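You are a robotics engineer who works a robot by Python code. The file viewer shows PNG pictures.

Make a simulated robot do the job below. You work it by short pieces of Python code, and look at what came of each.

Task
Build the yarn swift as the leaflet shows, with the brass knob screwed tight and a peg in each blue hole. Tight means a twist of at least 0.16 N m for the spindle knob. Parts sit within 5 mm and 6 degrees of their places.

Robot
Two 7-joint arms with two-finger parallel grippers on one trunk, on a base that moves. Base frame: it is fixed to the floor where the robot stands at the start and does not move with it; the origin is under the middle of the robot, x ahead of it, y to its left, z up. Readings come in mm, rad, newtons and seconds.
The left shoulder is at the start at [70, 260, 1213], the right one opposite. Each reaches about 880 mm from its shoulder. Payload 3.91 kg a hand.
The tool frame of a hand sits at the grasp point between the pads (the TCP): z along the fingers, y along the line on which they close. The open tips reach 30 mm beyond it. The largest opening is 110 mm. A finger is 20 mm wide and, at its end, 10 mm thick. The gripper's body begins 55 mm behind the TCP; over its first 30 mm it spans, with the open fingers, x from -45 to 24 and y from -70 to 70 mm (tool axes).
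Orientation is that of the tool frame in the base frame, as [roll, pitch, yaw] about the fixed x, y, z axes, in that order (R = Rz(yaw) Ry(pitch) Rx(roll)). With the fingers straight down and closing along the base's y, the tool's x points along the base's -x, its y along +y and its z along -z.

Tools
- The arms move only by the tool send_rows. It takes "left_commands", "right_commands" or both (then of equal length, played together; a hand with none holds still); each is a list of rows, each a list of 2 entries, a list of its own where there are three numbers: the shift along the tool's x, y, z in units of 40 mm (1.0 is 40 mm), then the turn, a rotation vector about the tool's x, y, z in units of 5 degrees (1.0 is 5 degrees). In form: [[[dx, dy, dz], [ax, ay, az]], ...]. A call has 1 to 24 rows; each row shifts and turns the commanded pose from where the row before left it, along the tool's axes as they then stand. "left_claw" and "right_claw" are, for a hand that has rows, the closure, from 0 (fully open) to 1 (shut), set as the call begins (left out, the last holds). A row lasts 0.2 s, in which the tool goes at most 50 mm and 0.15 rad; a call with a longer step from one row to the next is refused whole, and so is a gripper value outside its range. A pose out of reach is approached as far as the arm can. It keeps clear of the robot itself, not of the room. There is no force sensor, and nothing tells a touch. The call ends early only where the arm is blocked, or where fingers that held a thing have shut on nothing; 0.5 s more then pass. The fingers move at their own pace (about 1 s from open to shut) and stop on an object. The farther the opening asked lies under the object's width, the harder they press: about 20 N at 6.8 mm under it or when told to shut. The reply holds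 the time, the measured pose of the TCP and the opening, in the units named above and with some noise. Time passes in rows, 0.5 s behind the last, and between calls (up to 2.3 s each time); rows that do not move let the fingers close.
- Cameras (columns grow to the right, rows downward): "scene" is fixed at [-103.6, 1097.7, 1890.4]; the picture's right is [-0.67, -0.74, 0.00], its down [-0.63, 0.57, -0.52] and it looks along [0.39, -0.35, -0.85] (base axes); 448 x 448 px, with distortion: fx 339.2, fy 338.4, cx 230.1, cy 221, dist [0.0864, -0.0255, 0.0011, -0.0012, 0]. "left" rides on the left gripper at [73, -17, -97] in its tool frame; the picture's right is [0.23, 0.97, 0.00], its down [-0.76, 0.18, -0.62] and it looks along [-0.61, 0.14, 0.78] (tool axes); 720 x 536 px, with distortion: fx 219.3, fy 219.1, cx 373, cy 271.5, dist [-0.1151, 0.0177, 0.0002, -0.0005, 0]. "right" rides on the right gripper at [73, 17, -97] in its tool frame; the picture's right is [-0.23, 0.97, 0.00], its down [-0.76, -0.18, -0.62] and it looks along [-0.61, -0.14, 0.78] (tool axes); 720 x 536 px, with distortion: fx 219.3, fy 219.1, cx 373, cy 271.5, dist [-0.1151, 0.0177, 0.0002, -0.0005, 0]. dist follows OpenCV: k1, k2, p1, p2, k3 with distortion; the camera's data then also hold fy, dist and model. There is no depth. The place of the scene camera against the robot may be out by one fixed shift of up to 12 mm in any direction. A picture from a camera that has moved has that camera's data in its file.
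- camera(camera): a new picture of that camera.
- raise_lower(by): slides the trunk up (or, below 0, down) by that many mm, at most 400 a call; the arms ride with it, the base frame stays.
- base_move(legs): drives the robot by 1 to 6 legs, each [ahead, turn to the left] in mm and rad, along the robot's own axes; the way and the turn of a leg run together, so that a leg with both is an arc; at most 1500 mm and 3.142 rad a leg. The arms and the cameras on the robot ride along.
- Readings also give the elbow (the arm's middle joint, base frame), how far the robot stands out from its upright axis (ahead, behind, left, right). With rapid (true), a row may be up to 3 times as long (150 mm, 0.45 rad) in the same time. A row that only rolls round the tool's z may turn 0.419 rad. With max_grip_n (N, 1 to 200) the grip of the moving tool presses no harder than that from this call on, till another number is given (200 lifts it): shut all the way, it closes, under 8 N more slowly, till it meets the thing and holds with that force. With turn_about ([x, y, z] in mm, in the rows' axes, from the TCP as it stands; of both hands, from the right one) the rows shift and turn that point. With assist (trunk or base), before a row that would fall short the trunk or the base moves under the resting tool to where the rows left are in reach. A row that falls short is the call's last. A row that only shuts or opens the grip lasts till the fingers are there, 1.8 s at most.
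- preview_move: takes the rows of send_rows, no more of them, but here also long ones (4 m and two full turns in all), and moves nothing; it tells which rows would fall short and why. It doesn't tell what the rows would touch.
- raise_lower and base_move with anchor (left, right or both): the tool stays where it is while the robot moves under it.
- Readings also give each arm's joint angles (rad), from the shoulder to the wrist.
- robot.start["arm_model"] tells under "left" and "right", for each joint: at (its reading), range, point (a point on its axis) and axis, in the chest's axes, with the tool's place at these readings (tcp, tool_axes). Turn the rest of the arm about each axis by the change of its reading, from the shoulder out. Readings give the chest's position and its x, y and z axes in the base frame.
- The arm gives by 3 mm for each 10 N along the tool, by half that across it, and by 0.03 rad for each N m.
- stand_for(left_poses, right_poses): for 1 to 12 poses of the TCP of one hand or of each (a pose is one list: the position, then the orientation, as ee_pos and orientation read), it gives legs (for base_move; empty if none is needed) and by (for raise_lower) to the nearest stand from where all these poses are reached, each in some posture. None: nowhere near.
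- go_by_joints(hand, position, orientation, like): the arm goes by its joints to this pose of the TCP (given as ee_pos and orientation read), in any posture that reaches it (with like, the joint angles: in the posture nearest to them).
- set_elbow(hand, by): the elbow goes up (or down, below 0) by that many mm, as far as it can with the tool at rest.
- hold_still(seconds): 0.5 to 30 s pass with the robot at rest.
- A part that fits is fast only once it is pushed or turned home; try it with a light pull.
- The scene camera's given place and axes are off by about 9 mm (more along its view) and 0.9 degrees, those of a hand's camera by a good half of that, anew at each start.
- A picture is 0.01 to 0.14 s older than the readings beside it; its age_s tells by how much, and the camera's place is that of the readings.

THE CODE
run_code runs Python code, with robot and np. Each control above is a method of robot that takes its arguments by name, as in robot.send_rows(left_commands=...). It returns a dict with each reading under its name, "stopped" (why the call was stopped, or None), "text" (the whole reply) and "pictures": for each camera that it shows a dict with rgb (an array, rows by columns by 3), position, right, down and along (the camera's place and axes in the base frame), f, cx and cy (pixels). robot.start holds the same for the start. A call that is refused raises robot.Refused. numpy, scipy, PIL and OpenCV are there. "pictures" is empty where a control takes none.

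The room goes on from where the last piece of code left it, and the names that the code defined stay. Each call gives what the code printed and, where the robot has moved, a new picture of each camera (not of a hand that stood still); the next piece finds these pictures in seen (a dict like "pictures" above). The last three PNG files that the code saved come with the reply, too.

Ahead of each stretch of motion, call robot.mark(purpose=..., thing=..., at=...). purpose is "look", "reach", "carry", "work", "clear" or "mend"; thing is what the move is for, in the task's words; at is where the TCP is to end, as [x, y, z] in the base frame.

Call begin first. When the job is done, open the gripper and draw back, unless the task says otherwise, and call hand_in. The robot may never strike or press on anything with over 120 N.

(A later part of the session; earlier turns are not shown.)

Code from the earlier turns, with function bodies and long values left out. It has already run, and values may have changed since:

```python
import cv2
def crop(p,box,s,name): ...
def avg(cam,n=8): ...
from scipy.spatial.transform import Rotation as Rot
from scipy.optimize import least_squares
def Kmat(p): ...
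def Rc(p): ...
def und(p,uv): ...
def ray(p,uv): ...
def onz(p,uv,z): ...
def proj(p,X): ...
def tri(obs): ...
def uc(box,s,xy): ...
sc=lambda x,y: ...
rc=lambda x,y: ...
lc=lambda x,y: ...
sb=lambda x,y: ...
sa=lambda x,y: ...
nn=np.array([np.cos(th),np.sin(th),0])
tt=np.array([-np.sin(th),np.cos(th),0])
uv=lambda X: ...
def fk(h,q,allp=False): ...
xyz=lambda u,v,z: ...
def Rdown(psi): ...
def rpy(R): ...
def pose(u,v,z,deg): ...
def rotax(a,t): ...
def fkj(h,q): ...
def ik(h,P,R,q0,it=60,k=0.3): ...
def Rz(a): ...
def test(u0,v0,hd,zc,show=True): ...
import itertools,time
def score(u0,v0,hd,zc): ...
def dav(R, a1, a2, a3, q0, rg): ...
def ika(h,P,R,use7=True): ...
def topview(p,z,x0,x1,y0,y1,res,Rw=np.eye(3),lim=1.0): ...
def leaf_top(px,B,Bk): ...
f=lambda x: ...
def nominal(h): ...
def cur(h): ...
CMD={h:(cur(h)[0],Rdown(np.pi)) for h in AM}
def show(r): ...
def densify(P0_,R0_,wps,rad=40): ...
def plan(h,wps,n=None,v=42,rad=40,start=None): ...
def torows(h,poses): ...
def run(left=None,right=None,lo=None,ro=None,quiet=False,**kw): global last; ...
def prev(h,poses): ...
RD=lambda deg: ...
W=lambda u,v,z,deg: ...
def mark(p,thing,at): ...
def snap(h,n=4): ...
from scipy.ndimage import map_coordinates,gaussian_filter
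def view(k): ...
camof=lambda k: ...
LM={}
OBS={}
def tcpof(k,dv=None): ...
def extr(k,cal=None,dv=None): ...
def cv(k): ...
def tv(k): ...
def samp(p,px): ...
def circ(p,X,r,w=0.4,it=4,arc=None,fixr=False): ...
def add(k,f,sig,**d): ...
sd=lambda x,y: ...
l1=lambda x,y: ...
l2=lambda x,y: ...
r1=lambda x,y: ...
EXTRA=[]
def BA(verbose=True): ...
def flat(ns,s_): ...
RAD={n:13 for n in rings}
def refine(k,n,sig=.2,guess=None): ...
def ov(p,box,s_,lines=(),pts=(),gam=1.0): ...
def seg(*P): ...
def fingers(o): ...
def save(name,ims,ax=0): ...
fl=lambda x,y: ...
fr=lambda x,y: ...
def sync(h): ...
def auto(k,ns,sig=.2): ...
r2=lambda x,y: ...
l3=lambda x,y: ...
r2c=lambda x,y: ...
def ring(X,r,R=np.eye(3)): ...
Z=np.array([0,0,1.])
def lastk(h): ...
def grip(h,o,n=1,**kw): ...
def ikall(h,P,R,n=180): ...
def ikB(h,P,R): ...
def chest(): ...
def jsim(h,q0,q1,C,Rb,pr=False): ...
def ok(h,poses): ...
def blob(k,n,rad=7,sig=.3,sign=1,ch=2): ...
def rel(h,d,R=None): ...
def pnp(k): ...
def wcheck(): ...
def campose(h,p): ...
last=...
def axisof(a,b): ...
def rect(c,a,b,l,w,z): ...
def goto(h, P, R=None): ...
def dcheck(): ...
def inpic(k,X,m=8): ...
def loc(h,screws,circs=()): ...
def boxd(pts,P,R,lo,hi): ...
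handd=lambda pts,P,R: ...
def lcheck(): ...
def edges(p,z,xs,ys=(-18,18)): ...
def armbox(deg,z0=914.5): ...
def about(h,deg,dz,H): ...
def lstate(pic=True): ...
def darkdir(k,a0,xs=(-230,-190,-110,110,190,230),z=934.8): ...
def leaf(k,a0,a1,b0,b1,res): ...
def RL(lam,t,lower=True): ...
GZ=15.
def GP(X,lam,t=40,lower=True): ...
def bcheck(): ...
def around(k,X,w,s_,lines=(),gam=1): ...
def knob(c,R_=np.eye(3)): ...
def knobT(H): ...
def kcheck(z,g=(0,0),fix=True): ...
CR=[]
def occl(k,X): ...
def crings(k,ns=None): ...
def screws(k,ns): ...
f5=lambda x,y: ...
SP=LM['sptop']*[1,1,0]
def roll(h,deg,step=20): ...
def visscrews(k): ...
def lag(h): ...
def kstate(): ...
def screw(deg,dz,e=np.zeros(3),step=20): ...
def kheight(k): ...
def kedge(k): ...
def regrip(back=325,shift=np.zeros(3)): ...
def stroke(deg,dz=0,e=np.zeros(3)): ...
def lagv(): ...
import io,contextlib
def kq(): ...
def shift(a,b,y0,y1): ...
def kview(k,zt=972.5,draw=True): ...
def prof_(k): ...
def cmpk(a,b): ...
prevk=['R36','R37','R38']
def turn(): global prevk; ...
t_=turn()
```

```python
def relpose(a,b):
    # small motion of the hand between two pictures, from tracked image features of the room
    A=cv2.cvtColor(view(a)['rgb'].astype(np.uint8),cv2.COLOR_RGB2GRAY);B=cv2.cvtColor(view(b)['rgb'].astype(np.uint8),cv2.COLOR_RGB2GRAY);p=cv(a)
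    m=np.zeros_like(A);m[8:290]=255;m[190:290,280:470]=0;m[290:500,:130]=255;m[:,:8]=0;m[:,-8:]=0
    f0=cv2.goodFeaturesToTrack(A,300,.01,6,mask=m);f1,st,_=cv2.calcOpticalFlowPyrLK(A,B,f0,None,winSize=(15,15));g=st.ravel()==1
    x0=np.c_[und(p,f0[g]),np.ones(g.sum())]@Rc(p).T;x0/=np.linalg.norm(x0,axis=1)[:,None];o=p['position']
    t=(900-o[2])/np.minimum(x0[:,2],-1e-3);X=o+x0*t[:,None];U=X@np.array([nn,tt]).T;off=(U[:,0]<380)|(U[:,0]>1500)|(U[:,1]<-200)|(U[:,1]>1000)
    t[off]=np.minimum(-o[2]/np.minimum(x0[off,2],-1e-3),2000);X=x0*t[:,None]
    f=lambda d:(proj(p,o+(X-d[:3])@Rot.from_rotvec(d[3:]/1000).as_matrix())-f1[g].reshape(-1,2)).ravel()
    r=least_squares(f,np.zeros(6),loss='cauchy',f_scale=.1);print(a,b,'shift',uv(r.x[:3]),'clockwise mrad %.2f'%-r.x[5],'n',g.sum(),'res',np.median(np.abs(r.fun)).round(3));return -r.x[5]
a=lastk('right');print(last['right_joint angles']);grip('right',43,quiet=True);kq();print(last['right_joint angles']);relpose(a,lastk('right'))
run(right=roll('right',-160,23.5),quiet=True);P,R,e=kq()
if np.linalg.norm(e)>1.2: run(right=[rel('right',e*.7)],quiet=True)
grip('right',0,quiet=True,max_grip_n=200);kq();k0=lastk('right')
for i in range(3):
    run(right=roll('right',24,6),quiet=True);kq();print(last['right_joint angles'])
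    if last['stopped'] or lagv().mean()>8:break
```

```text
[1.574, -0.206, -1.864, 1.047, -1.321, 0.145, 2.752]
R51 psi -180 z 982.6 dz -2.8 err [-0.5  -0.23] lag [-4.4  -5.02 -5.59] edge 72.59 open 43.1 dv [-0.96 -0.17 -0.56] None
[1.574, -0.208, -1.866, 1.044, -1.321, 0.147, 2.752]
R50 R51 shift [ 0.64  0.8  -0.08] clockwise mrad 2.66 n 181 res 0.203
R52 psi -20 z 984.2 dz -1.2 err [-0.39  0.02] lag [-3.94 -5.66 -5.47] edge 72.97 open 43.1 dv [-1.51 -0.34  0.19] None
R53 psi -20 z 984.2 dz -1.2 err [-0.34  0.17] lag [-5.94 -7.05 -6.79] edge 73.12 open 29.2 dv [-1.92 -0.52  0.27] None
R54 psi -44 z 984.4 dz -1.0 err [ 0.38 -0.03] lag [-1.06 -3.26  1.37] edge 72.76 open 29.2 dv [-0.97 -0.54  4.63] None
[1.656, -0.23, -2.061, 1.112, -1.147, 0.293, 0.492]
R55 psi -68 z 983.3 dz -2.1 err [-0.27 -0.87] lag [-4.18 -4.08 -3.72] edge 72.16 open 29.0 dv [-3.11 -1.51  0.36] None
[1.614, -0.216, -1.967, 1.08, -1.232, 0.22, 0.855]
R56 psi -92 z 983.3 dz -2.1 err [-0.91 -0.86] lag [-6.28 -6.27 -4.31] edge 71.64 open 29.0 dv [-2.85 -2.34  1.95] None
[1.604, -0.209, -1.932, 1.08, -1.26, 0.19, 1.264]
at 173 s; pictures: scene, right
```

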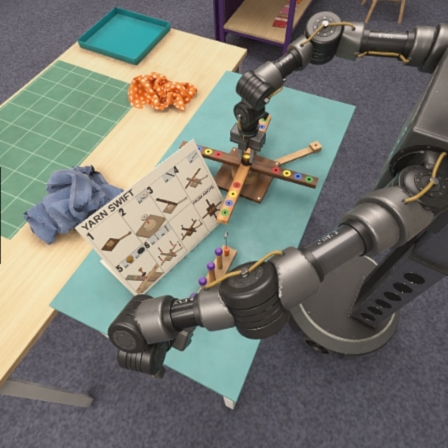

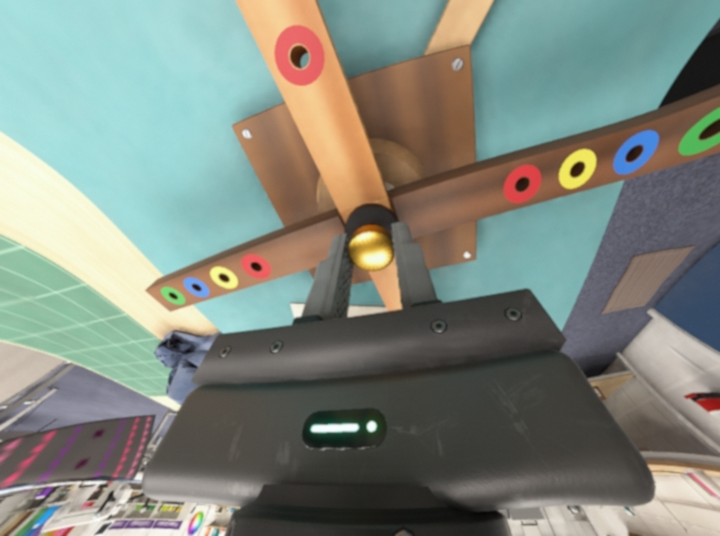

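```python
r=run(right=roll('right',44,8.8),quiet=True);kq();print(last['right_joint angles'],list(r['pictures']),r['time_s'])
r=run(right=roll('right',44,8.8),quiet=True);kq();print(last['right_joint angles'],r['time_s']);a=lastk('right');cmpk('R50',a);cmpk('R46',a)
r=grip('right',43,quiet=True);kq();b=lastk('right');print(last['right_joint angles'],r['time_s']);relpose(a,b);cmpk('R51',b)
darkdir(b,95.4,z=936);darkdir('R30',95.4,z=936)
save('a.png',[kview(k) for k in('R42','R46','R51',a,b)],1)
```

```text
R57 psi -136 z 982.8 dz -2.6 err [-0.34  0.66] lag [-0.34 -3.19 -5.36] edge 72.07 open 28.8 dv [-2.94  0.53 -2.17] None
[1.621, -0.208, -1.946, 1.093, -1.253, 0.218, 2.037] [] 174.8
R58 psi -181 z 984.1 dz -1.3 err [-0.78  0.04] lag [-8.41 -9.41 -9.63] edge 72.15 open 28.8 dv [-1.12  0.18 -0.22] None
[1.604, -0.199, -1.895, 1.08, -1.29, 0.18, 2.787] 176.3
R50 R58 far 0.08 near -0.11 (mm sunk)
R46 R58 far 0.32 near 0.44 (mm sunk)
R59 psi -181 z 982.7 dz -2.7 err [-0.82  0.26] lag [-8.41 -8.89 -9.85] edge 72.33 open 42.8 dv [-0.6  -0.23 -0.95] None
[1.6, -0.201, -1.897, 1.077, -1.29, 0.178, 2.786] 177.9
R58 R59 shift [ 0.41  0.13 -1.46] clockwise mrad 0.49 n 184 res 0.239
R51 R59 far -0.56 near 0.02 (mm sunk)
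-230 [0.32 2.84 0.  ] 12.7 0.11
-190 [-0.    2.43  0.  ] 13.1 0.1
-110 [0.17 1.49 0.  ] 13.0 0.06
110 [ 0.27 -0.53  0.  ] 13.1 0.05
190 [ 0.21 -1.05  0.  ] 13.2 0.05
angle 95.44573622347215 -0.21127619652517396
-230 [0.28 2.76 0.  ] 12.8 0.12
-190 [0.1  2.38 0.  ] 13.1 0.09
-110 [0.2  1.48 0.  ] 13.0 0.08
110 [ 0.25 -0.53  0.  ] 13.1 0.05
190 [ 0.18 -1.11  0.  ] 13.2 0.03
angle 95.45360821549755 -0.2093165134984235
at 178 s; pictures: scene, right, a.png
```

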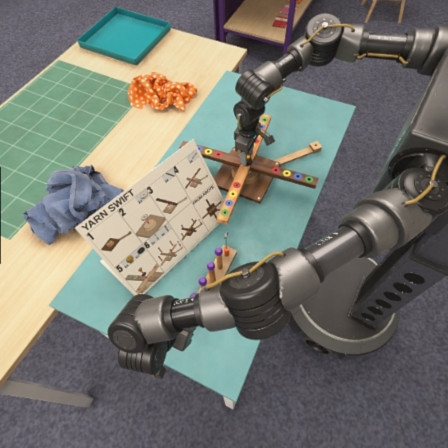

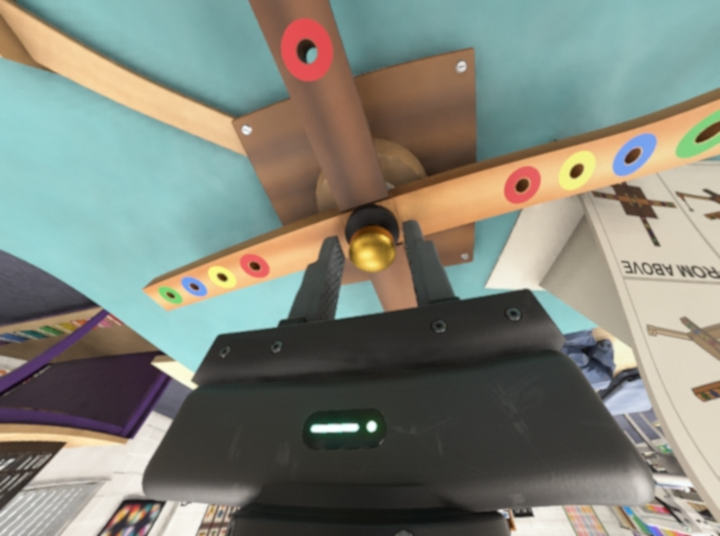

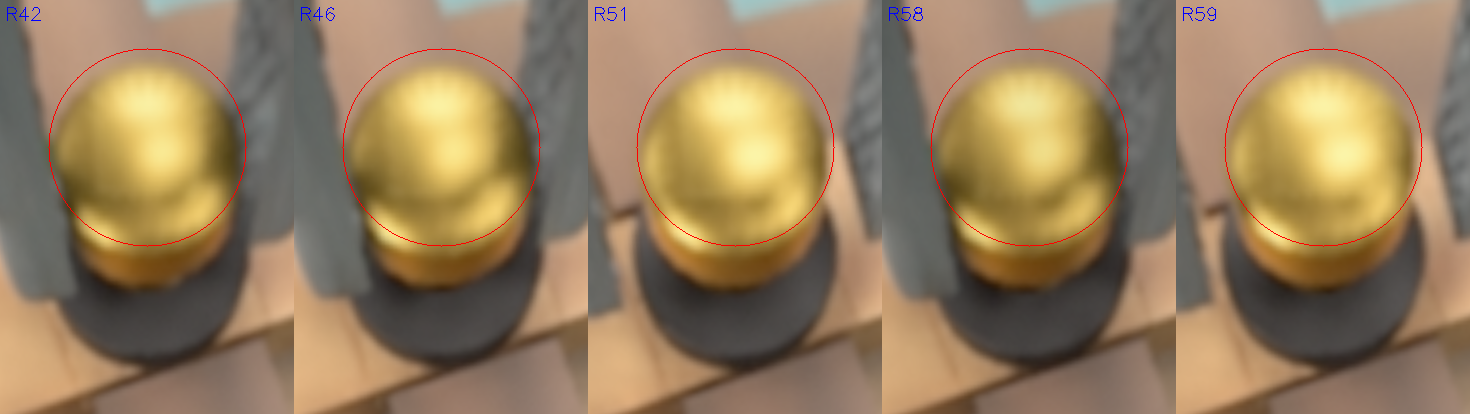

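```python
def kintool(k):
    p=tv(k);out=[]
    for z,x0,x1 in[(22,8,20),(14,-22,-9)]:
        xs=np.linspace(x0,x1,61);v=np.mean([samp(p,proj(p,np.c_[xs,np.full(61,y),np.full(61,z)])) for y in np.linspace(-3,3,7)],0);g=np.abs(np.diff((v[:,1]-v[:,2])/(v.sum(1)+60)));g=np.maximum(g-.5*g.max(),0);out.append((g*(xs[1:]+xs[:-1])/2).sum()/g.sum())
    return np.array(out)
for grp in[(36,37,38),(40,41,42),(44,45,46),(48,49,50),(53,54,55,56,57,58)]:print([(i,kintool('R%d'%i).round(1).tolist(),view('R%d'%i)['open']) for i in grp])
b=lastk('right');grip('right',0,quiet=True);kq();a0=lastk('right');relpose(b,a0);print(last['right_joint angles'])
for i in range(3):
    run(right=roll('right',1,.2),quiet=True);kq();relpose(a0,lastk('right'));print('commanded mrad %.1f'%(17.45*(i+1)),last['right_joint angles'])
```

```text
[(36, [17.1, -12.7], 29.3), (37, [16.8, -12.6], 29.3), (38, [16.5, -13.3], 29.2)]
[(40, [16.6, -13.1], 29.4), (41, [16.4, -12.9], 29.4), (42, [16.2, -13.6], 29.4)]
[(44, [16.4, -13.6], 28.7), (45, [16.8, -12.7], 29.1), (46, [16.8, -13.1], 29.1)]
[(48, [16.6, -13.5], 29.5), (49, [15.5, -14.6], 29.7), (50, [15.6, -15.0], 29.3)]
[(53, [16.4, -13.4], 29.2), (54, [15.0, -13.2], 29.2), (55, [15.0, -13.1], 29.0), (56, [15.0, -13.0], 29.0), (57, [15.6, -15.3], 28.8), (58, [16.6, -13.5], 28.8)]
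R60 psi -180 z 983.4 dz -2.0 err [-0.05  0.06] lag [-8.41 -7.02 -8.09] edge 72.32 open 29.3 dv [-0.4  -0.14 -1.07] None
R59 R60 shift [-0.77 -0.07  0.92] clockwise mrad -1.97 n 198 res 0.133
[1.602, -0.199, -1.895, 1.079, -1.292, 0.18, 2.786]
R61 psi -181 z 983.6 dz -1.8 err [-0.17 -0.02] lag [-0.95  0.11  0.2 ] edge 72.34 open 29.3 dv [-0.63  0.23  0.1 ] None
R60 R61 shift [ 0.22  0.86 -0.06] clockwise mrad 9.40 n 192 res 0.121
commanded mrad 17.4 [1.6, -0.201, -1.892, 1.075, -1.295, 0.178, 2.793]
R62 psi -182 z 983.5 dz -1.9 err [-0.34  0.03] lag [1.5  1.23 0.74] edge 72.39 open 29.3 dv [-1.07 -0.16 -0.49] None
R60 R62 shift [0.84 2.16 0.16] clockwise mrad 26.34 n 187 res 0.254
commanded mrad 34.9 [1.599, -0.202, -1.89, 1.07, -1.299, 0.178, 2.805]
R63 psi -183 z 983.6 dz -1.8 err [-0.47  0.13] lag [ 0.95 -1.27  0.21] edge 72.25 open 29.3 dv [-0.35  0.3   1.48] None
R60 R63 shift [1.33 3.71 0.01] clockwise mrad 43.29 n 181 res 0.377
commanded mrad 52.3 [1.597, -0.204, -1.887, 1.065, -1.304, 0.176, 2.819]
at 182 s; pictures: scene, right
```

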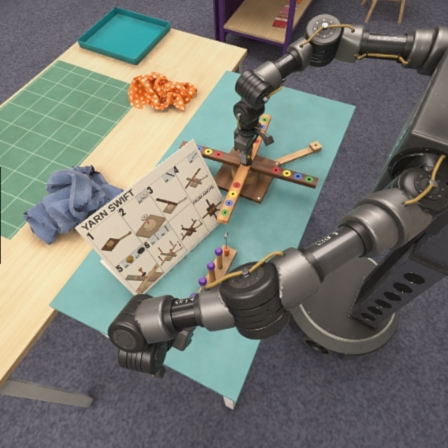

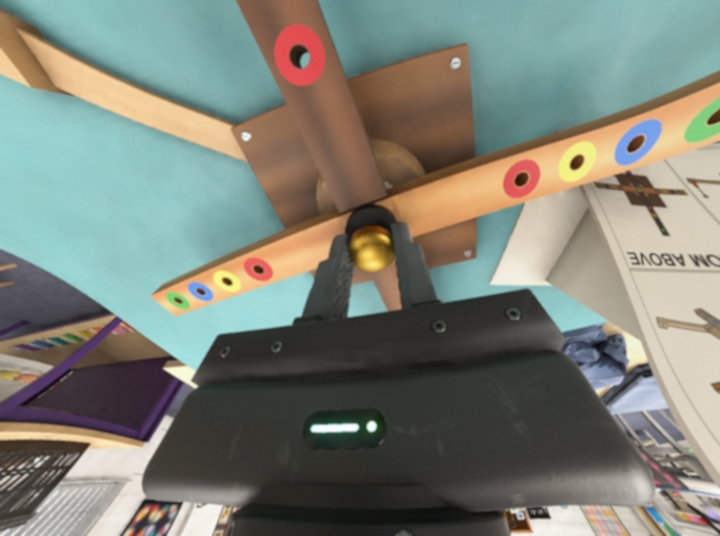

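```python
a=lastk('right');grip('right',43,quiet=True);kq();b=lastk('right');print(last['right_joint angles']);relpose(a,b)
def kz(k):
    im=kview(k,969,False).astype(np.float32)[40:255,40:255].mean(2);im=im-cv2.GaussianBlur(im,(0,0),5);return cv2.cvtColor(cv2.resize(np.clip(128+im*18,0,255).astype(np.uint8),None,fx=1.5,fy=1.5),cv2.COLOR_GRAY2RGB)
save('a.png',[np.hstack([kz(k) for k in('R31','R35','R39','R43','R47')]),np.hstack([kz(k) for k in('R42','R46','R51','R59',b)])])
```

```text
R64 psi -184 z 983.4 dz -2.0 err [-0.73 -0.46] lag [-10.05  -7.69 -10.02] edge 72.27 open 42.8 dv [-1.   -0.73 -2.33] None
[1.597, -0.206, -1.885, 1.061, -1.304, 0.176, 2.827]
R63 R64 shift [ 0.52  1.46 -0.02] clockwise mrad 11.52 n 196 res 0.154
at 183 s; pictures: scene, right, a.png
```

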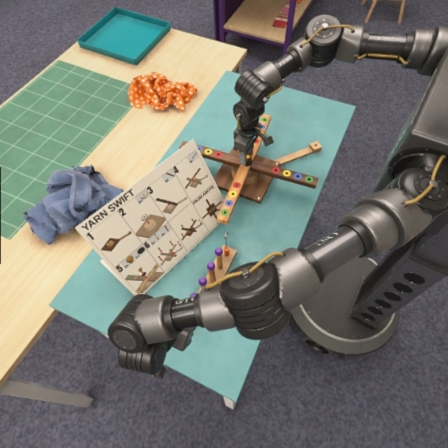

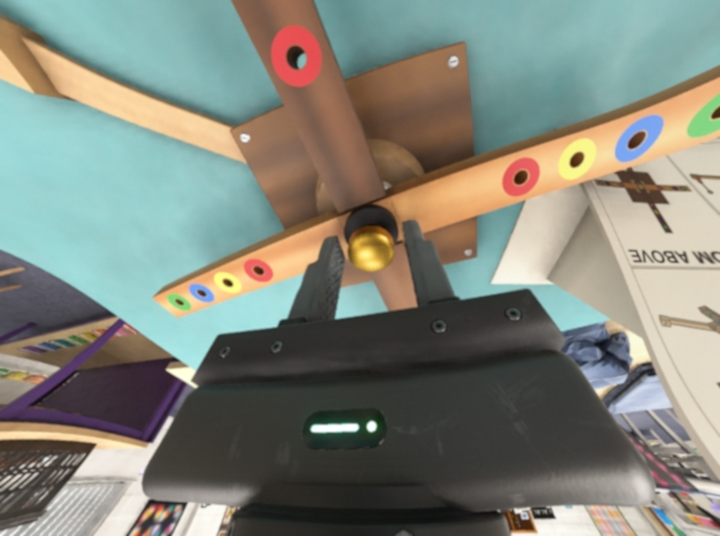

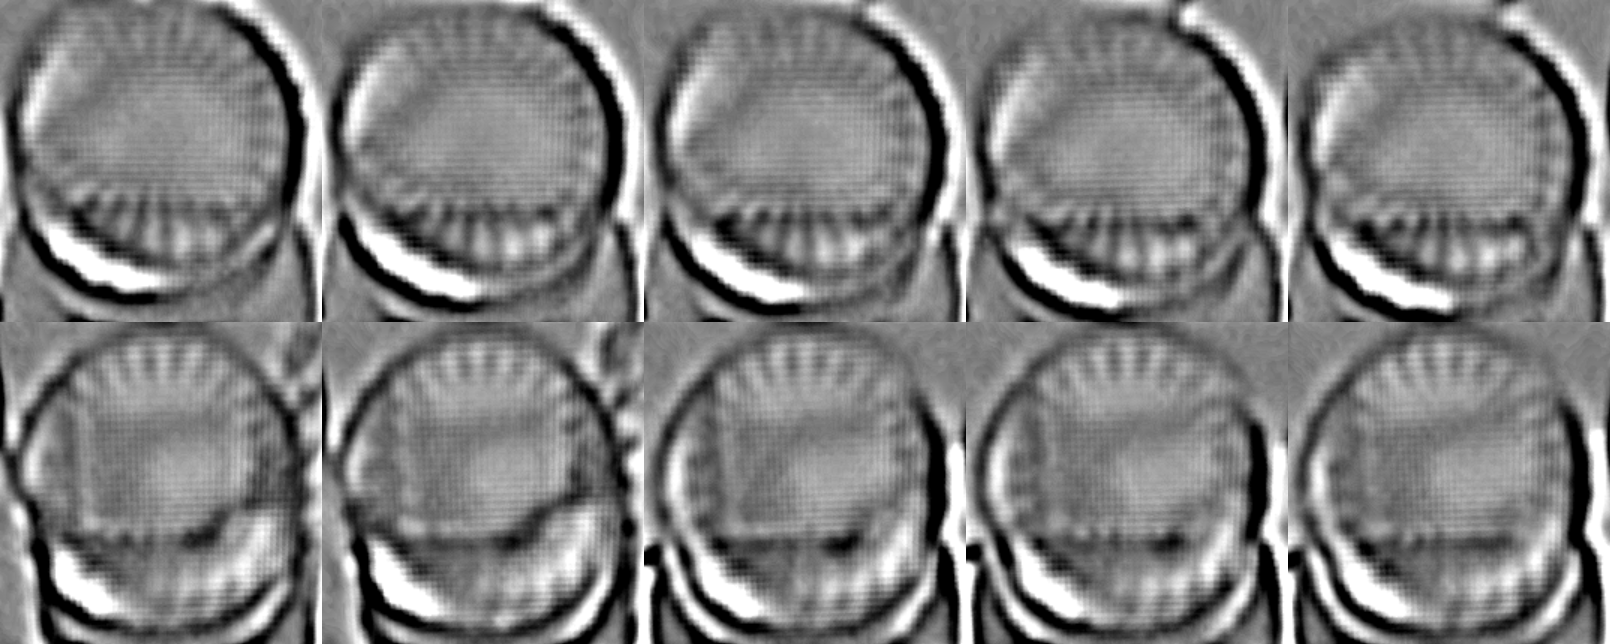

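```python
def facet(k,N=32):
    p=cv(k);o=p['position'];b=(SP-o);a0=np.arctan2(b[1],b[0]);an=a0+np.radians(np.linspace(-50,50,201));rs=np.linspace(9,12.5,8)
    X=SP+969.3*Z+np.stack([np.cos(an),np.sin(an),0*an],1)[:,None]*rs[None,:,None];v=samp(p,proj(p,X.reshape(-1,3)).reshape(201,8,2)).mean((1,2));v=(v-gaussian_filter(v,12))*np.hanning(201)
    c=(v*np.exp(1j*N*an)).sum();return round(float(np.degrees(np.angle(c))/N),2),round(float(abs(c)),0)
print([(N,facet('R59',N)[1]) for N in(24,28,30,32,36,40)])
for i in(30,34,38,42,46,50,51,58,59,60,61,62,63,64):print(i,facet('R%d'%i))
```

```text
[(24, 43.0), (28, 63.0), (30, 48.0), (32, 26.0), (36, 4.0), (40, 1.0)]
30 (4.11, 10.0)
34 (-3.71, 21.0)
38 (3.02, 25.0)
42 (-4.32, 28.0)
46 (-1.14, 23.0)
50 (-4.14, 22.0)
51 (-4.13, 24.0)
58 (-3.6, 21.0)
59 (-3.79, 26.0)
60 (-3.74, 26.0)
61 (-3.34, 24.0)
62 (-3.73, 24.0)
63 (-4.76, 22.0)
64 (-4.29, 26.0)
at 183 s; pictures: none, as the robot has not moved
```

```python
for i,v in zip((1,2,3,4),(677,727,777,827)):
    n='p%d'%i;LM[n]=xyz(556.4,v,1002.5);RAD[n]=7.3
    for k in('L6','L7','L2')[:3 if i>2 else 2]:
        X,rr,e=circ(cv(k),LM[n],7.3,w=.3,it=6);OBS[(k,n)]=(proj(cv(k),X)[0],.3);print(k,n,uv(X),round(rr,1),round(e,2))
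for k in('R26','R28','R29','R30','R33','R35','R56','R57','R59'):print(k,crings(k))
# keep the adjustment small
ALL=dict(OBS);keep={'R%d'%i for i in(26,28,29,30,33,35,56,57,59)}
for (k,n) in list(OBS):
    if k[0]=='R' and int(k[1:])>23 and k not in keep:OBS.pop((k,n))
RAD['sock']=4.5
for k in('R23','R26','R33','R35','L8','L10','L12'):print(k,blob(k,'sock',rad=9,sign=-1,ch=0,sig=.4))
t0=time.time()
with contextlib.redirect_stdout(io.StringIO()) as f_: sdv=BA()
print('\n'.join(l for l in f_.getvalue().split('\n') if '{}' not in l),time.time()-t0)
for n in ['hub','sptop','sock','rk1','rk3','rk1b','p1','p2','p3','p4']+CR:print(n,uv(LM[n]),sdv.get(n),np.linalg.norm((LM[n]-LM['sptop'])[:2]).round(1))
def pegm(top,ax=Z):
    R_=Rot.align_vectors([ax],[Z])[0].as_matrix() if ax@Z>-.9999 else np.diag([1,-1,-1.])
    return [ring(top-ax*d,r_,R_) for d,r_ in[(0,7.3),(8,12),(17,13),(26,9),(124,9)]]
save('a.png',[ov(cv('L24'),(320,90,430,290),6,pegm(LM['p4'])),ov(cv('L3'),(470,230,640,430),6,pegm(LM['p3']))],1)
```

```text
L6 p1 [ 553.96  678.5  1002.5 ] 7.0 0.15
L7 p1 [ 556.5   676.46 1002.5 ] 7.8 0.34
L6 p2 [ 554.51  727.46 1002.5 ] 7.3 0.18
L7 p2 [ 556.46  726.92 1002.5 ] 7.0 0.06
L6 p3 [ 554.15  776.86 1002.5 ] 6.9 0.08
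L7 p3 [ 556.8   778.21 1002.5 ] 8.4 0.28
L2 p3 [ 554.95  777.85 1002.5 ] 7.0 0.09
L6 p4 [ 554.22  826.09 1002.5 ] 6.9 0.09
L7 p4 [ 556.64  827.   1002.5 ] 8.0 0.19
L2 p4 [ 555.04  827.11 1002.5 ] 7.0 0.15
R26 ['cNr', 'cNy', 'cNb', 'cLr']
R28 ['cFr', 'cLr', 'cLy', 'cLb', 'cRr']
R29 ['cFr', 'cFy', 'cFb', 'cFg', 'cNr', 'cNy', 'cNb', 'cNg', 'cRr']
R30 ['cNr', 'cLr', 'cLy', 'cLb', 'cRr', 'cRy', 'cRb', 'cRg']
R33 ['cFr', 'cLr', 'cLy', 'cRr', 'cRy', 'cRb']
R35 ['cNr', 'cNy', 'cLr']
R56 ['cFr', 'cFy', 'cFb', 'cFg', 'cNr', 'cNy', 'cNb', 'cRr']
R57 ['cNr', 'cRr', 'cRy', 'cRb']
R59 ['cNr', 'cLr', 'cLy', 'cLb', 'cRr', 'cRy', 'cRb', 'cRg']
R23 ('sock', array([1.29, 4.05]))
R26 ('sock', array([1.32, 3.23]))
R33 ('sock', array([-0.51, -0.85]))
R35 ('sock', array([1.52, 3.42]))
L8 ('sock', array([1.05, 1.83]))
L10 ('sock', array([-0.2 , -0.42]))
L12 ('sock', array([ 0.04, -0.19]))
L2 rms 0.31 [ 0.24  0.2   0.15 -1.48  0.48 -2.55] {'rk1': [0.3, 1.5]}
L7 rms 0.41 [ 0.26 -0.44 -0.24  0.59 -0.66 -0.46] {'p3': [0.4, 0.9]}
R17 rms 0.34 [-0.24  0.37 -0.1   1.74 -0.43  0.79] {'s2': [-1.0, 0.8]}
R18 rms 0.3 [-0.4   1.52  0.7   1.41  0.45  0.23] {'s2': [-0.8, 0.7]}
R19 rms 0.37 [-1.39  0.23  0.03 -0.82  1.56 -0.17] {'s2': [-0.3, 0.9]}
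R3 rms 0.23 [ 0.16  0.39  0.23  0.23 -1.27  0.66] {'s2': [0.9, -0.7]}
R33 rms 0.36 [ 0.22 -0.31 -0.99  1.08  1.01  2.13] {'s1': [1.5, 0.3]}
scene [ 12.63   3.82 -14.17  -7.38  -4.06   8.02] +- [2.47 1.7  2.3  2.04 2.01 1.27]
left [-5.08  1.93  2.97 -2.65  9.69  0.71] +- [0.25 0.19 0.3  1.04 0.76 0.76]
right [ 2.07  1.5  -3.13 -1.78 -0.69 -4.5 ] +- [0.21 0.18 0.33 0.72 0.6  0.64]
 27.61884117126465
hub [635.88 286.84 903.65] [0.18 0.17 0.41] 0.0
sptop [635.83 286.85 956.17] [0.17 0.17 0.41] 0.0
sock [440.44  53.5  882.46] [0.35 0.62 0.56] 304.4
rk1 [531.38 851.06 879.39] [0.43 0.41 0.59] 573.8
rk3 [531.91 601.5  879.45] [0.56 0.54 0.59] 331.4
rk1b [531.4  851.16 858.8 ] [0.46 0.42 0.78] 573.9
p1 [ 556.39  676.06 1000.69] [0.47 0.53 0.99] 397.2
p2 [ 556.31  726.75 1001.59] [0.43 0.41 0.86] 447.0
p3 [ 556.14  777.49 1001.6 ] [0.47 0.38 0.78] 497.1
p4 [ 556.28  827.01 1001.41] [0.4  0.37 0.69] 546.0
cFr [744.95 295.45 935.67] [0.22 0.19 0.38] 109.5
cFy [784.75 298.64 935.69] [0.36 0.24 0.46] 149.4
cFb [824.48 301.75 935.68] [0.46 0.35 0.47] 189.2
cFg [864.45 304.94 935.58] [0.57 0.42 0.49] 229.3
cNr [526.8  278.62 936.03] [0.2  0.19 0.38] 109.3
cNy [487.11 275.51 935.97] [0.3  0.27 0.47] 149.2
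cNb [447.43 272.35 936.02] [0.35 0.26 0.44] 189.0
cNg [407.93 269.04 936.2 ] [0.69 0.36 0.57] 228.6
cLr [625.44 396.05 936.09] [0.2  0.22 0.4 ] 109.7
cLy [621.64 435.71 936.09] [0.28 0.37 0.5 ] 149.5
cLb [617.8  475.31 936.13] [0.27 0.39 0.46] 189.3
cLg [613.59 516.02 934.8 ] None 230.2
cRr [646.09 178.15 936.1 ] [0.19 0.2  0.4 ] 109.2
cRy [649.89 138.49 936.05] [0.29 0.33 0.49] 149.0
cRb [653.65  98.77 935.95] [0.26 0.34 0.44] 188.9
cRg [657.55  59.19 935.94] [0.99 1.04 0.81] 228.7
at 183 s; pictures: a.png
```

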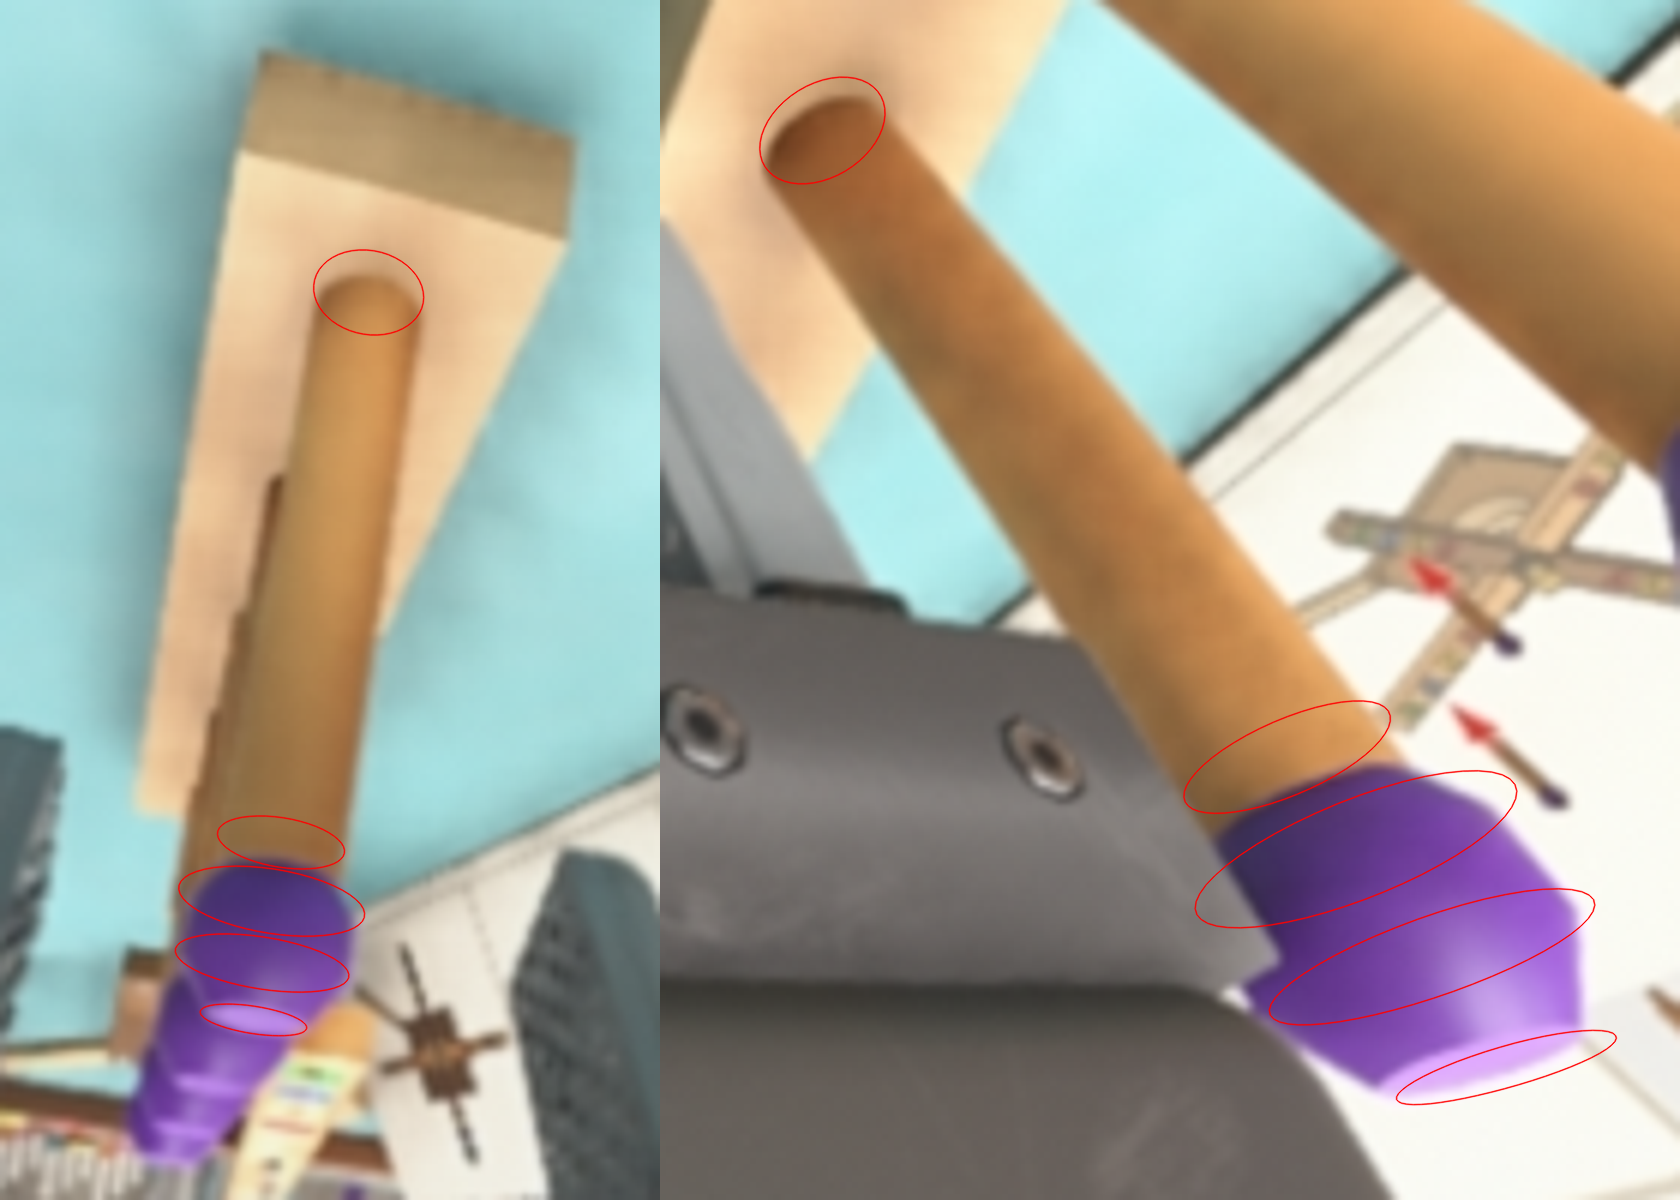

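```python
SP=LM['sptop']*[1,1,0];GH=953.
def pegm(top): return [ring(top-Z*d,r_) for d,r_ in[(0,6.8),(7,11.3),(15,11.5),(21,8.5),(120.8,8.5)]]
k='L24';add(k,lambda x,y:uc((320,90),6,(x,y)),.4,rk1=(238,151),rk2=(567,243),rk1b=(263,50),p4=(256,1018));pnp(k)
mark('clear','brass knob',xyz(600,-190,1070))
pr=plan('right',[rel('right',75*Z),W(600,-190,1070,-178)],rad=25)
G4=GP(LM['p4']*[1,1,0]+GH*Z+xyz(1.5,0,0),90)
pl=plan('left',[G4],n=7);pl=[CMD['left']]*(len(pr)-7)+pl
if ok('right',pr) and ok('left',pl):
    r=run(right=pr[:len(pr)]);mark('reach','peg',G4[0]);r=run(left=pl[-7:],lo=40);snap('left');snap('right')
    k=lastk('left');save('a.png',[ov(cv(k),(290,90,460,320),5,pegm(LM['p4']),[LM['rk1'],LM['rk2'],LM['rk1b']]),around(lastk('right'),SP+950*Z,30,10,[ring(SP+941.8*Z,20),ring(SP+944.3*Z,8.7),ring(SP+968.8*Z,14.8)])],1)
```

```text
pnp L24 [-0.98  1.11  0.31  0.41  0.74  0.04] res 1.54 tcp [ 553.76  888.27 1018.54]
every row is in reach
every row is in reach
t 186.7 stopped None
left uv [ 552.89  885.73 1018.3 ] psi 90.41 zax [  0.64 -36.73 -43.97] open 52.0 q [ 1.74  1.16 -2.42  0.84 -1.23  1.19 -0.25] cmd [ 556.4   884.85 1018.94]
right uv [ 595.74 -189.23 1071.3 ] psi -178.42 zax [  0.29  -0.03 -57.3 ] open 42.8 q [ 1.93  0.81 -2.15  1.51 -1.26  0.26  2.12] cmd [ 600. -190. 1070.]
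t 189.2 stopped None
left uv [556.75 837.63 964.8 ] psi 90.41 zax [  0.64 -36.73 -43.97] open 39.7 q [ 1.51  1.25 -2.08  1.08 -1.05  0.94  0.  ] cmd [557.78 836.65 964.49]
right uv [ 595.67 -188.87 1071.4 ] psi -178.42 zax [  0.29  -0.03 -57.3 ] open 42.8 q [ 1.93  0.81 -2.15  1.52 -1.26  0.26  2.12] cmd [ 600. -190. 1070.]
left pic 25 cam-derived [557.65 836.88 964.34] psi 90.2 [  0.57 -36.76 -43.95]
right pic 65 cam-derived [ 596.54 -188.58 1070.48] psi -178.27 [  0.13  -0.01 -57.3 ]
R65 (np.int64(931), np.int64(94), np.int64(991), np.int64(154)) 10
at 189 s; pictures: scene, right, left, a.png
```

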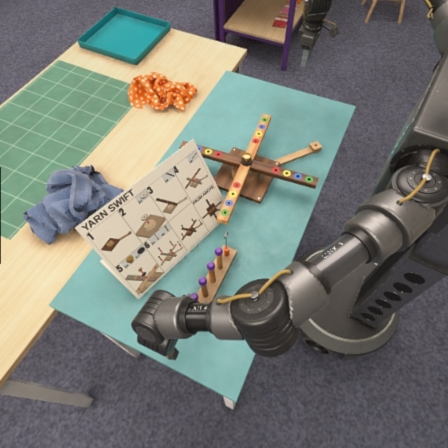

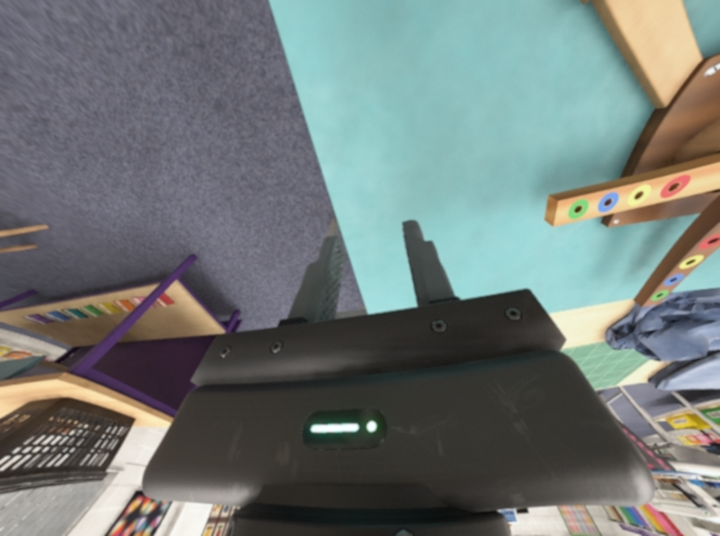

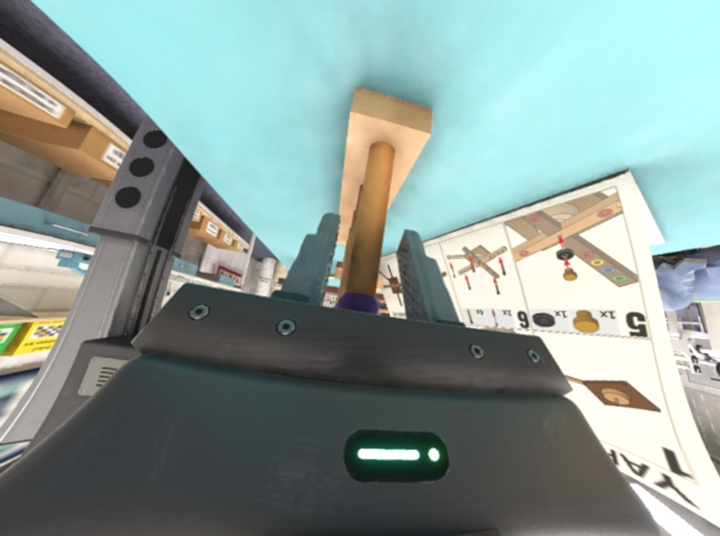

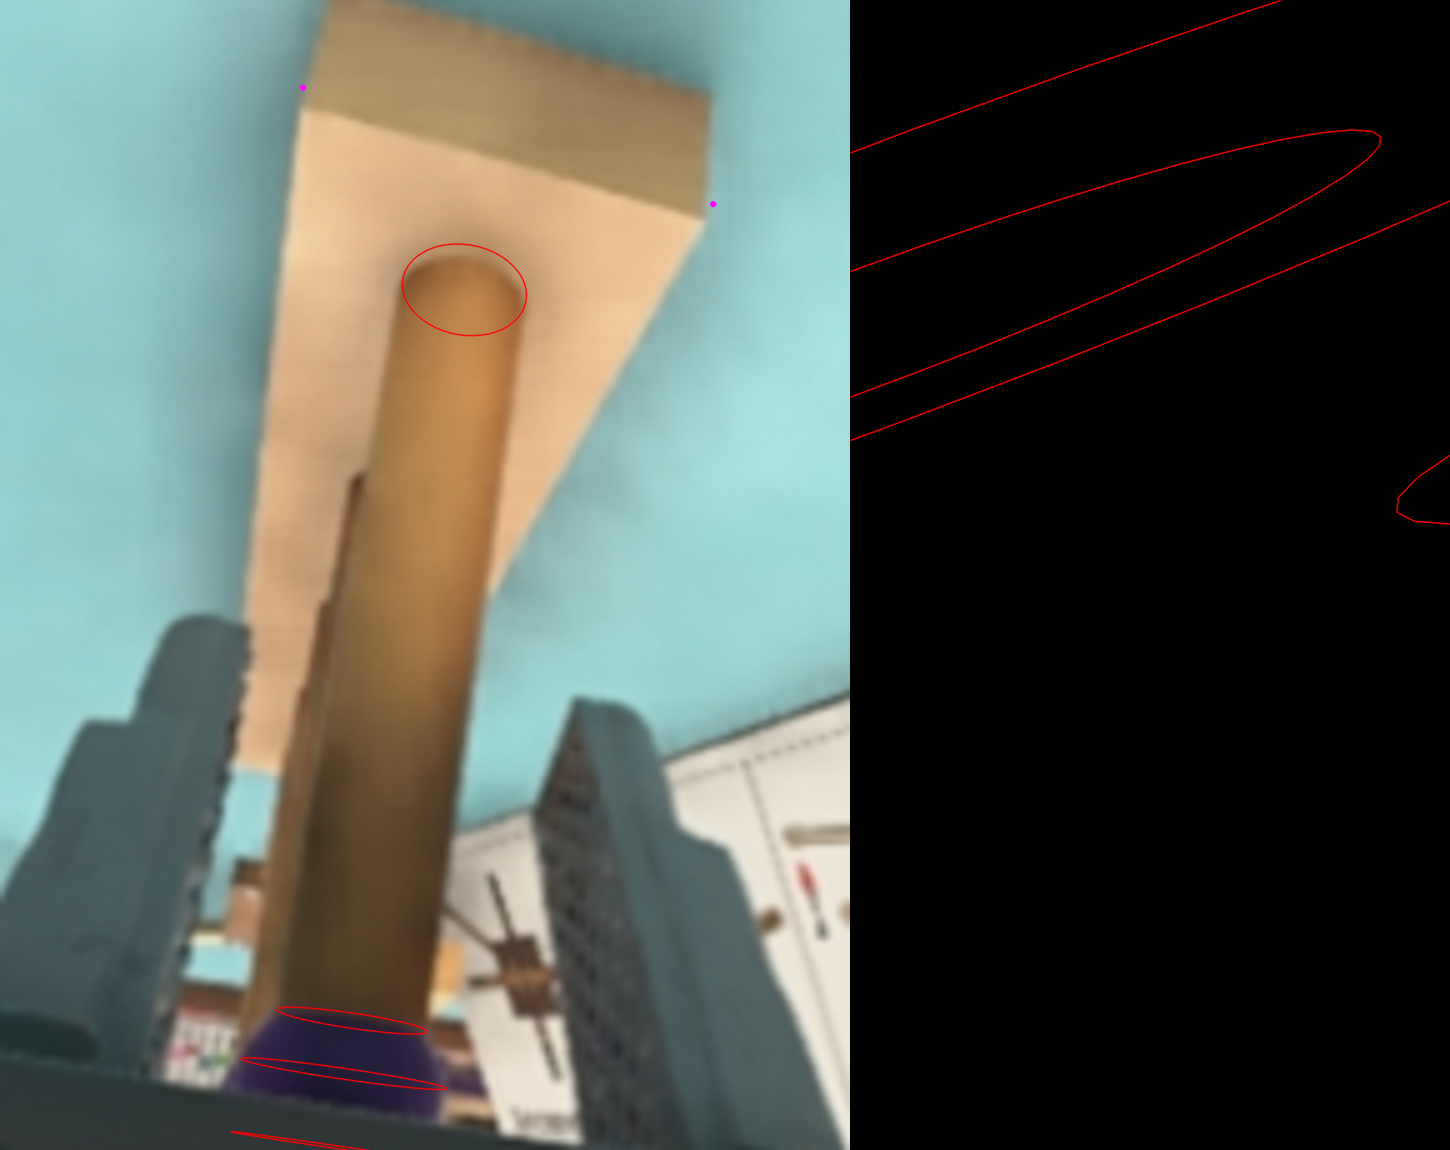

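```python
k='L25';add(k,lambda x,y:uc((290,90),5,(x,y)),.35,rk1=(302,106),rk2=(707,218),rk2b=(712,94));add('L24',lambda x,y:uc((320,90),6,(x,y)),.4,rk2b=(576,136),rk3=(134,806))
EXTRA.append(lambda L:np.r_[(L['rk2']-L['rk2b'])[:2],L['rk2b'][2]-L['rk1b'][2]]/.2)
with contextlib.redirect_stdout(io.StringIO()) as f_: sdv=BA()
print('\n'.join(l for l in f_.getvalue().split('\n') if '{}' not in l or l[:3] in('L24','L25')))
for n in ['sptop','sock','rk1','rk2','rk3','rk1b','p4','cFb','cNb','cLb','cRb']:print(n,uv(LM[n]),sdv.get(n))
SP=LM['sptop']*[1,1,0]
# frame of the held peg: origin at the grasp point, z up the peg, x towards the camera
t40=np.radians(40);RP=np.array([[np.cos(t40),0,-np.sin(t40)],[0,-1,0],[-np.sin(t40),0,-np.cos(t40)]]).T;OP=np.array([0,0,GZ])
def pv(k):
    p=tv(k);p['position']=(p['position']-OP)@RP
    for a in('right','down','along'):p[a]=p[a]@RP
    return p
def topeg(k,X):
    P,R=tcpof(k);return ((X-P)@R-OP)@RP
def frompeg(k,Y):
    P,R=tcpof(k);return P+R@(OP+RP@np.array(Y))
def sil(k,zs,r=8.5,c=(0,0),w=3):
    p=pv(k);d=(np.r_[c,0]-p['position'])*[1,1,0];d/=np.linalg.norm(d);s_=np.cross(d,Z);out=[]
    for z in zs:
        row=[]
        for g in(-1,1):
            yy=np.linspace(r-w,r+w,41)*g;v=np.mean([samp(p,proj(p,np.r_[c,z+dz]+yy[:,None]*s_)) for dz in np.linspace(-1.5,1.5,5)],0);gr=np.linalg.norm(np.diff(v,axis=0),axis=1);gr=np.maximum(gr-.5*gr.max(),0);row.append((gr*(yy[1:]+yy[:-1])/2).sum()/gr.sum())
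        out.append([z,np.mean(row),np.diff(row)[0]/2])
    return np.array(out)
def zedge(k,z,r=8.5,c=(0,0),w=4):
    p=pv(k);d=(p['position']-np.r_[c,0]);a0=np.arctan2(d[1],d[0]);zz=np.linspace(z-w,z+w,41)
    v=np.mean([samp(p,proj(p,np.r_[c,0]+r*np.array([np.cos(a),np.sin(a),0])+zz[:,None]*Z)) for a in a0+np.radians(np.r_[-50:-25:5,30:55:5])],0);gr=np.linalg.norm(np.diff(v,axis=0),axis=1);gr=np.maximum(gr-.5*gr.max(),0);return (gr*(zz[1:]+zz[:-1])/2).sum()/gr.sum()
def pegrep(k): print(k,'sil',sil(k,[-66,-55,-40,-25]).T.round(2).tolist(),'bottom %.2f neck %.2f'%(zedge(k,-71),zedge(k,28)))
print(topeg(k,LM['p4']),topeg(k,LM['p4']*[1,1,0]+LM['rk1'][2]*Z),pv(k)['position']);pegrep(k)
```

```text
L2 rms 0.37 [ 0.26  0.17  0.02 -1.62  0.2  -2.55] {'rk1': [0.4, 1.8]}
L24 rms 0.23 [-0.48  0.35  0.11 -0.42  0.18  0.2 ] {}
L25 rms 0.12 [-0.32  0.86 -0.35  0.4  -0.08 -0.11] {}
L7 rms 0.4 [ 0.36 -0.54 -0.31  0.64 -0.52 -0.43] {'p3': [0.4, 0.9]}
R17 rms 0.34 [-0.23  0.36 -0.08  1.76 -0.46  0.79] {'s2': [-1.0, 0.8]}
R18 rms 0.31 [-0.39  1.51  0.72  1.42  0.43  0.22] {'s2': [-0.8, 0.7]}
R19 rms 0.37 [-1.38  0.22  0.05 -0.82  1.55 -0.17] {'s2': [-0.3, 0.9]}
R3 rms 0.23 [ 0.14  0.37  0.22  0.27 -1.2   0.68] {'s2': [0.9, -0.7]}
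R33 rms 0.36 [ 0.21 -0.3  -0.97  1.01  0.98  2.13] {'s1': [1.5, 0.3]}
scene [ 12.7    3.79 -14.27  -7.27  -4.04   8.11] +- [2.47 1.69 2.29 2.03 2.01 1.27]
left [-4.95  1.96  2.8  -2.97  9.56  0.79] +- [0.24 0.19 0.3  1.01 0.74 0.74]
right [ 2.1   1.52 -3.27 -1.86 -0.78 -4.44] +- [0.21 0.18 0.32 0.72 0.6  0.63]

sptop [635.85 286.87 956.32] [0.17 0.17 0.4 ]
sock [440.42  53.53 882.64] [0.35 0.61 0.55]
rk1 [531.62 850.58 880.02] [0.35 0.36 0.47]
rk2 [581.46 850.8  880.15] [0.41 0.36 0.47]
rk3 [531.81 601.56 880.  ] [0.51 0.53 0.49]
rk1b [531.74 850.7  858.82] [0.37 0.37 0.56]
p4 [ 556.39  826.98 1001.18] [0.35 0.35 0.49]
cFb [824.51 301.74 935.84] [0.46 0.35 0.46]
cNb [447.43 272.38 936.18] [0.35 0.26 0.43]
cLb [617.83 475.33 936.28] [0.27 0.39 0.45]
cRb [653.65  98.76 936.11] [0.26 0.34 0.43]
[-1.09  1.15 48.71] [ -1.31   1.89 -72.46] [122.32  15.04  39.91]
L25 sil [[-66.0, -55.0, -40.0, -25.0], [2.05, 1.97, 1.88, 1.98], [8.75, 8.76, 8.67, 8.78]] bottom -70.85 neck 28.21
at 189 s; pictures: none, as the robot has not moved
```

```python
run(left=[rel('left',xyz(-1.6,0,0))],quiet=True);r=grip('left',0,quiet=True);snap('left');k=lastk('left');pegrep(k);print(r['left_opening']);kg=k
def pm(c=(0,0),zb=-71,L=15): return [ring([c[0],c[1],zb],8.6),ring([c[0],c[1],zb-L],4)]
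ims=[ov(pv(k),(345,110,420,190),8,pm((-1.3,0)))]
if 14<r['left_opening']<19:
    mark('carry','peg',GP(LM['cFb']+71*Z,150)[0])
    r=run(left=plan('left',[rel('left',45*Z)],v=14));snap('left');k=lastk('left');pegrep(k)
    ims+=[ov(pv(k),(345,110,420,190),8,pm((-1.3,0))),ov(pv(k),(345,110,420,190),8)]
save('a.png',ims,1)
```

```text
left pic 26 cam-derived [556.55 836.16 964.89] psi 90.33 [  0.47 -36.72 -43.98]
L26 sil [[-66.0, -55.0, -40.0, -25.0], [0.17, 0.1, 1.01, 1.31], [8.84, 8.8, 9.66, 9.85]] bottom -70.49 neck 28.12
16.5
t 192.4 stopped None
left uv [ 554.69  836.32 1008.4 ] psi 90.41 zax [  0.64 -36.73 -43.97] open 16.5 q [ 1.66  1.29 -2.08  1.14 -1.2   0.89 -0.03] cmd [ 556.18  836.65 1009.49]
right uv [ 595.84 -188.73 1071.4 ] psi -178.42 zax [  0.29  -0.14 -57.3 ] open 42.8 q [ 1.93  0.81 -2.15  1.52 -1.26  0.26  2.12] cmd [ 600. -190. 1070.]
left pic 27 cam-derived [ 554.39  835.6  1007.  ] psi 90.29 [  0.51 -36.65 -44.05]
L27 sil [[-66.0, -55.0, -40.0, -25.0], [0.79, 0.75, 1.35, 0.38], [9.49, 9.48, 9.93, 8.98]] bottom -70.19 neck 28.63
at 192 s; pictures: scene, left, a.png
```

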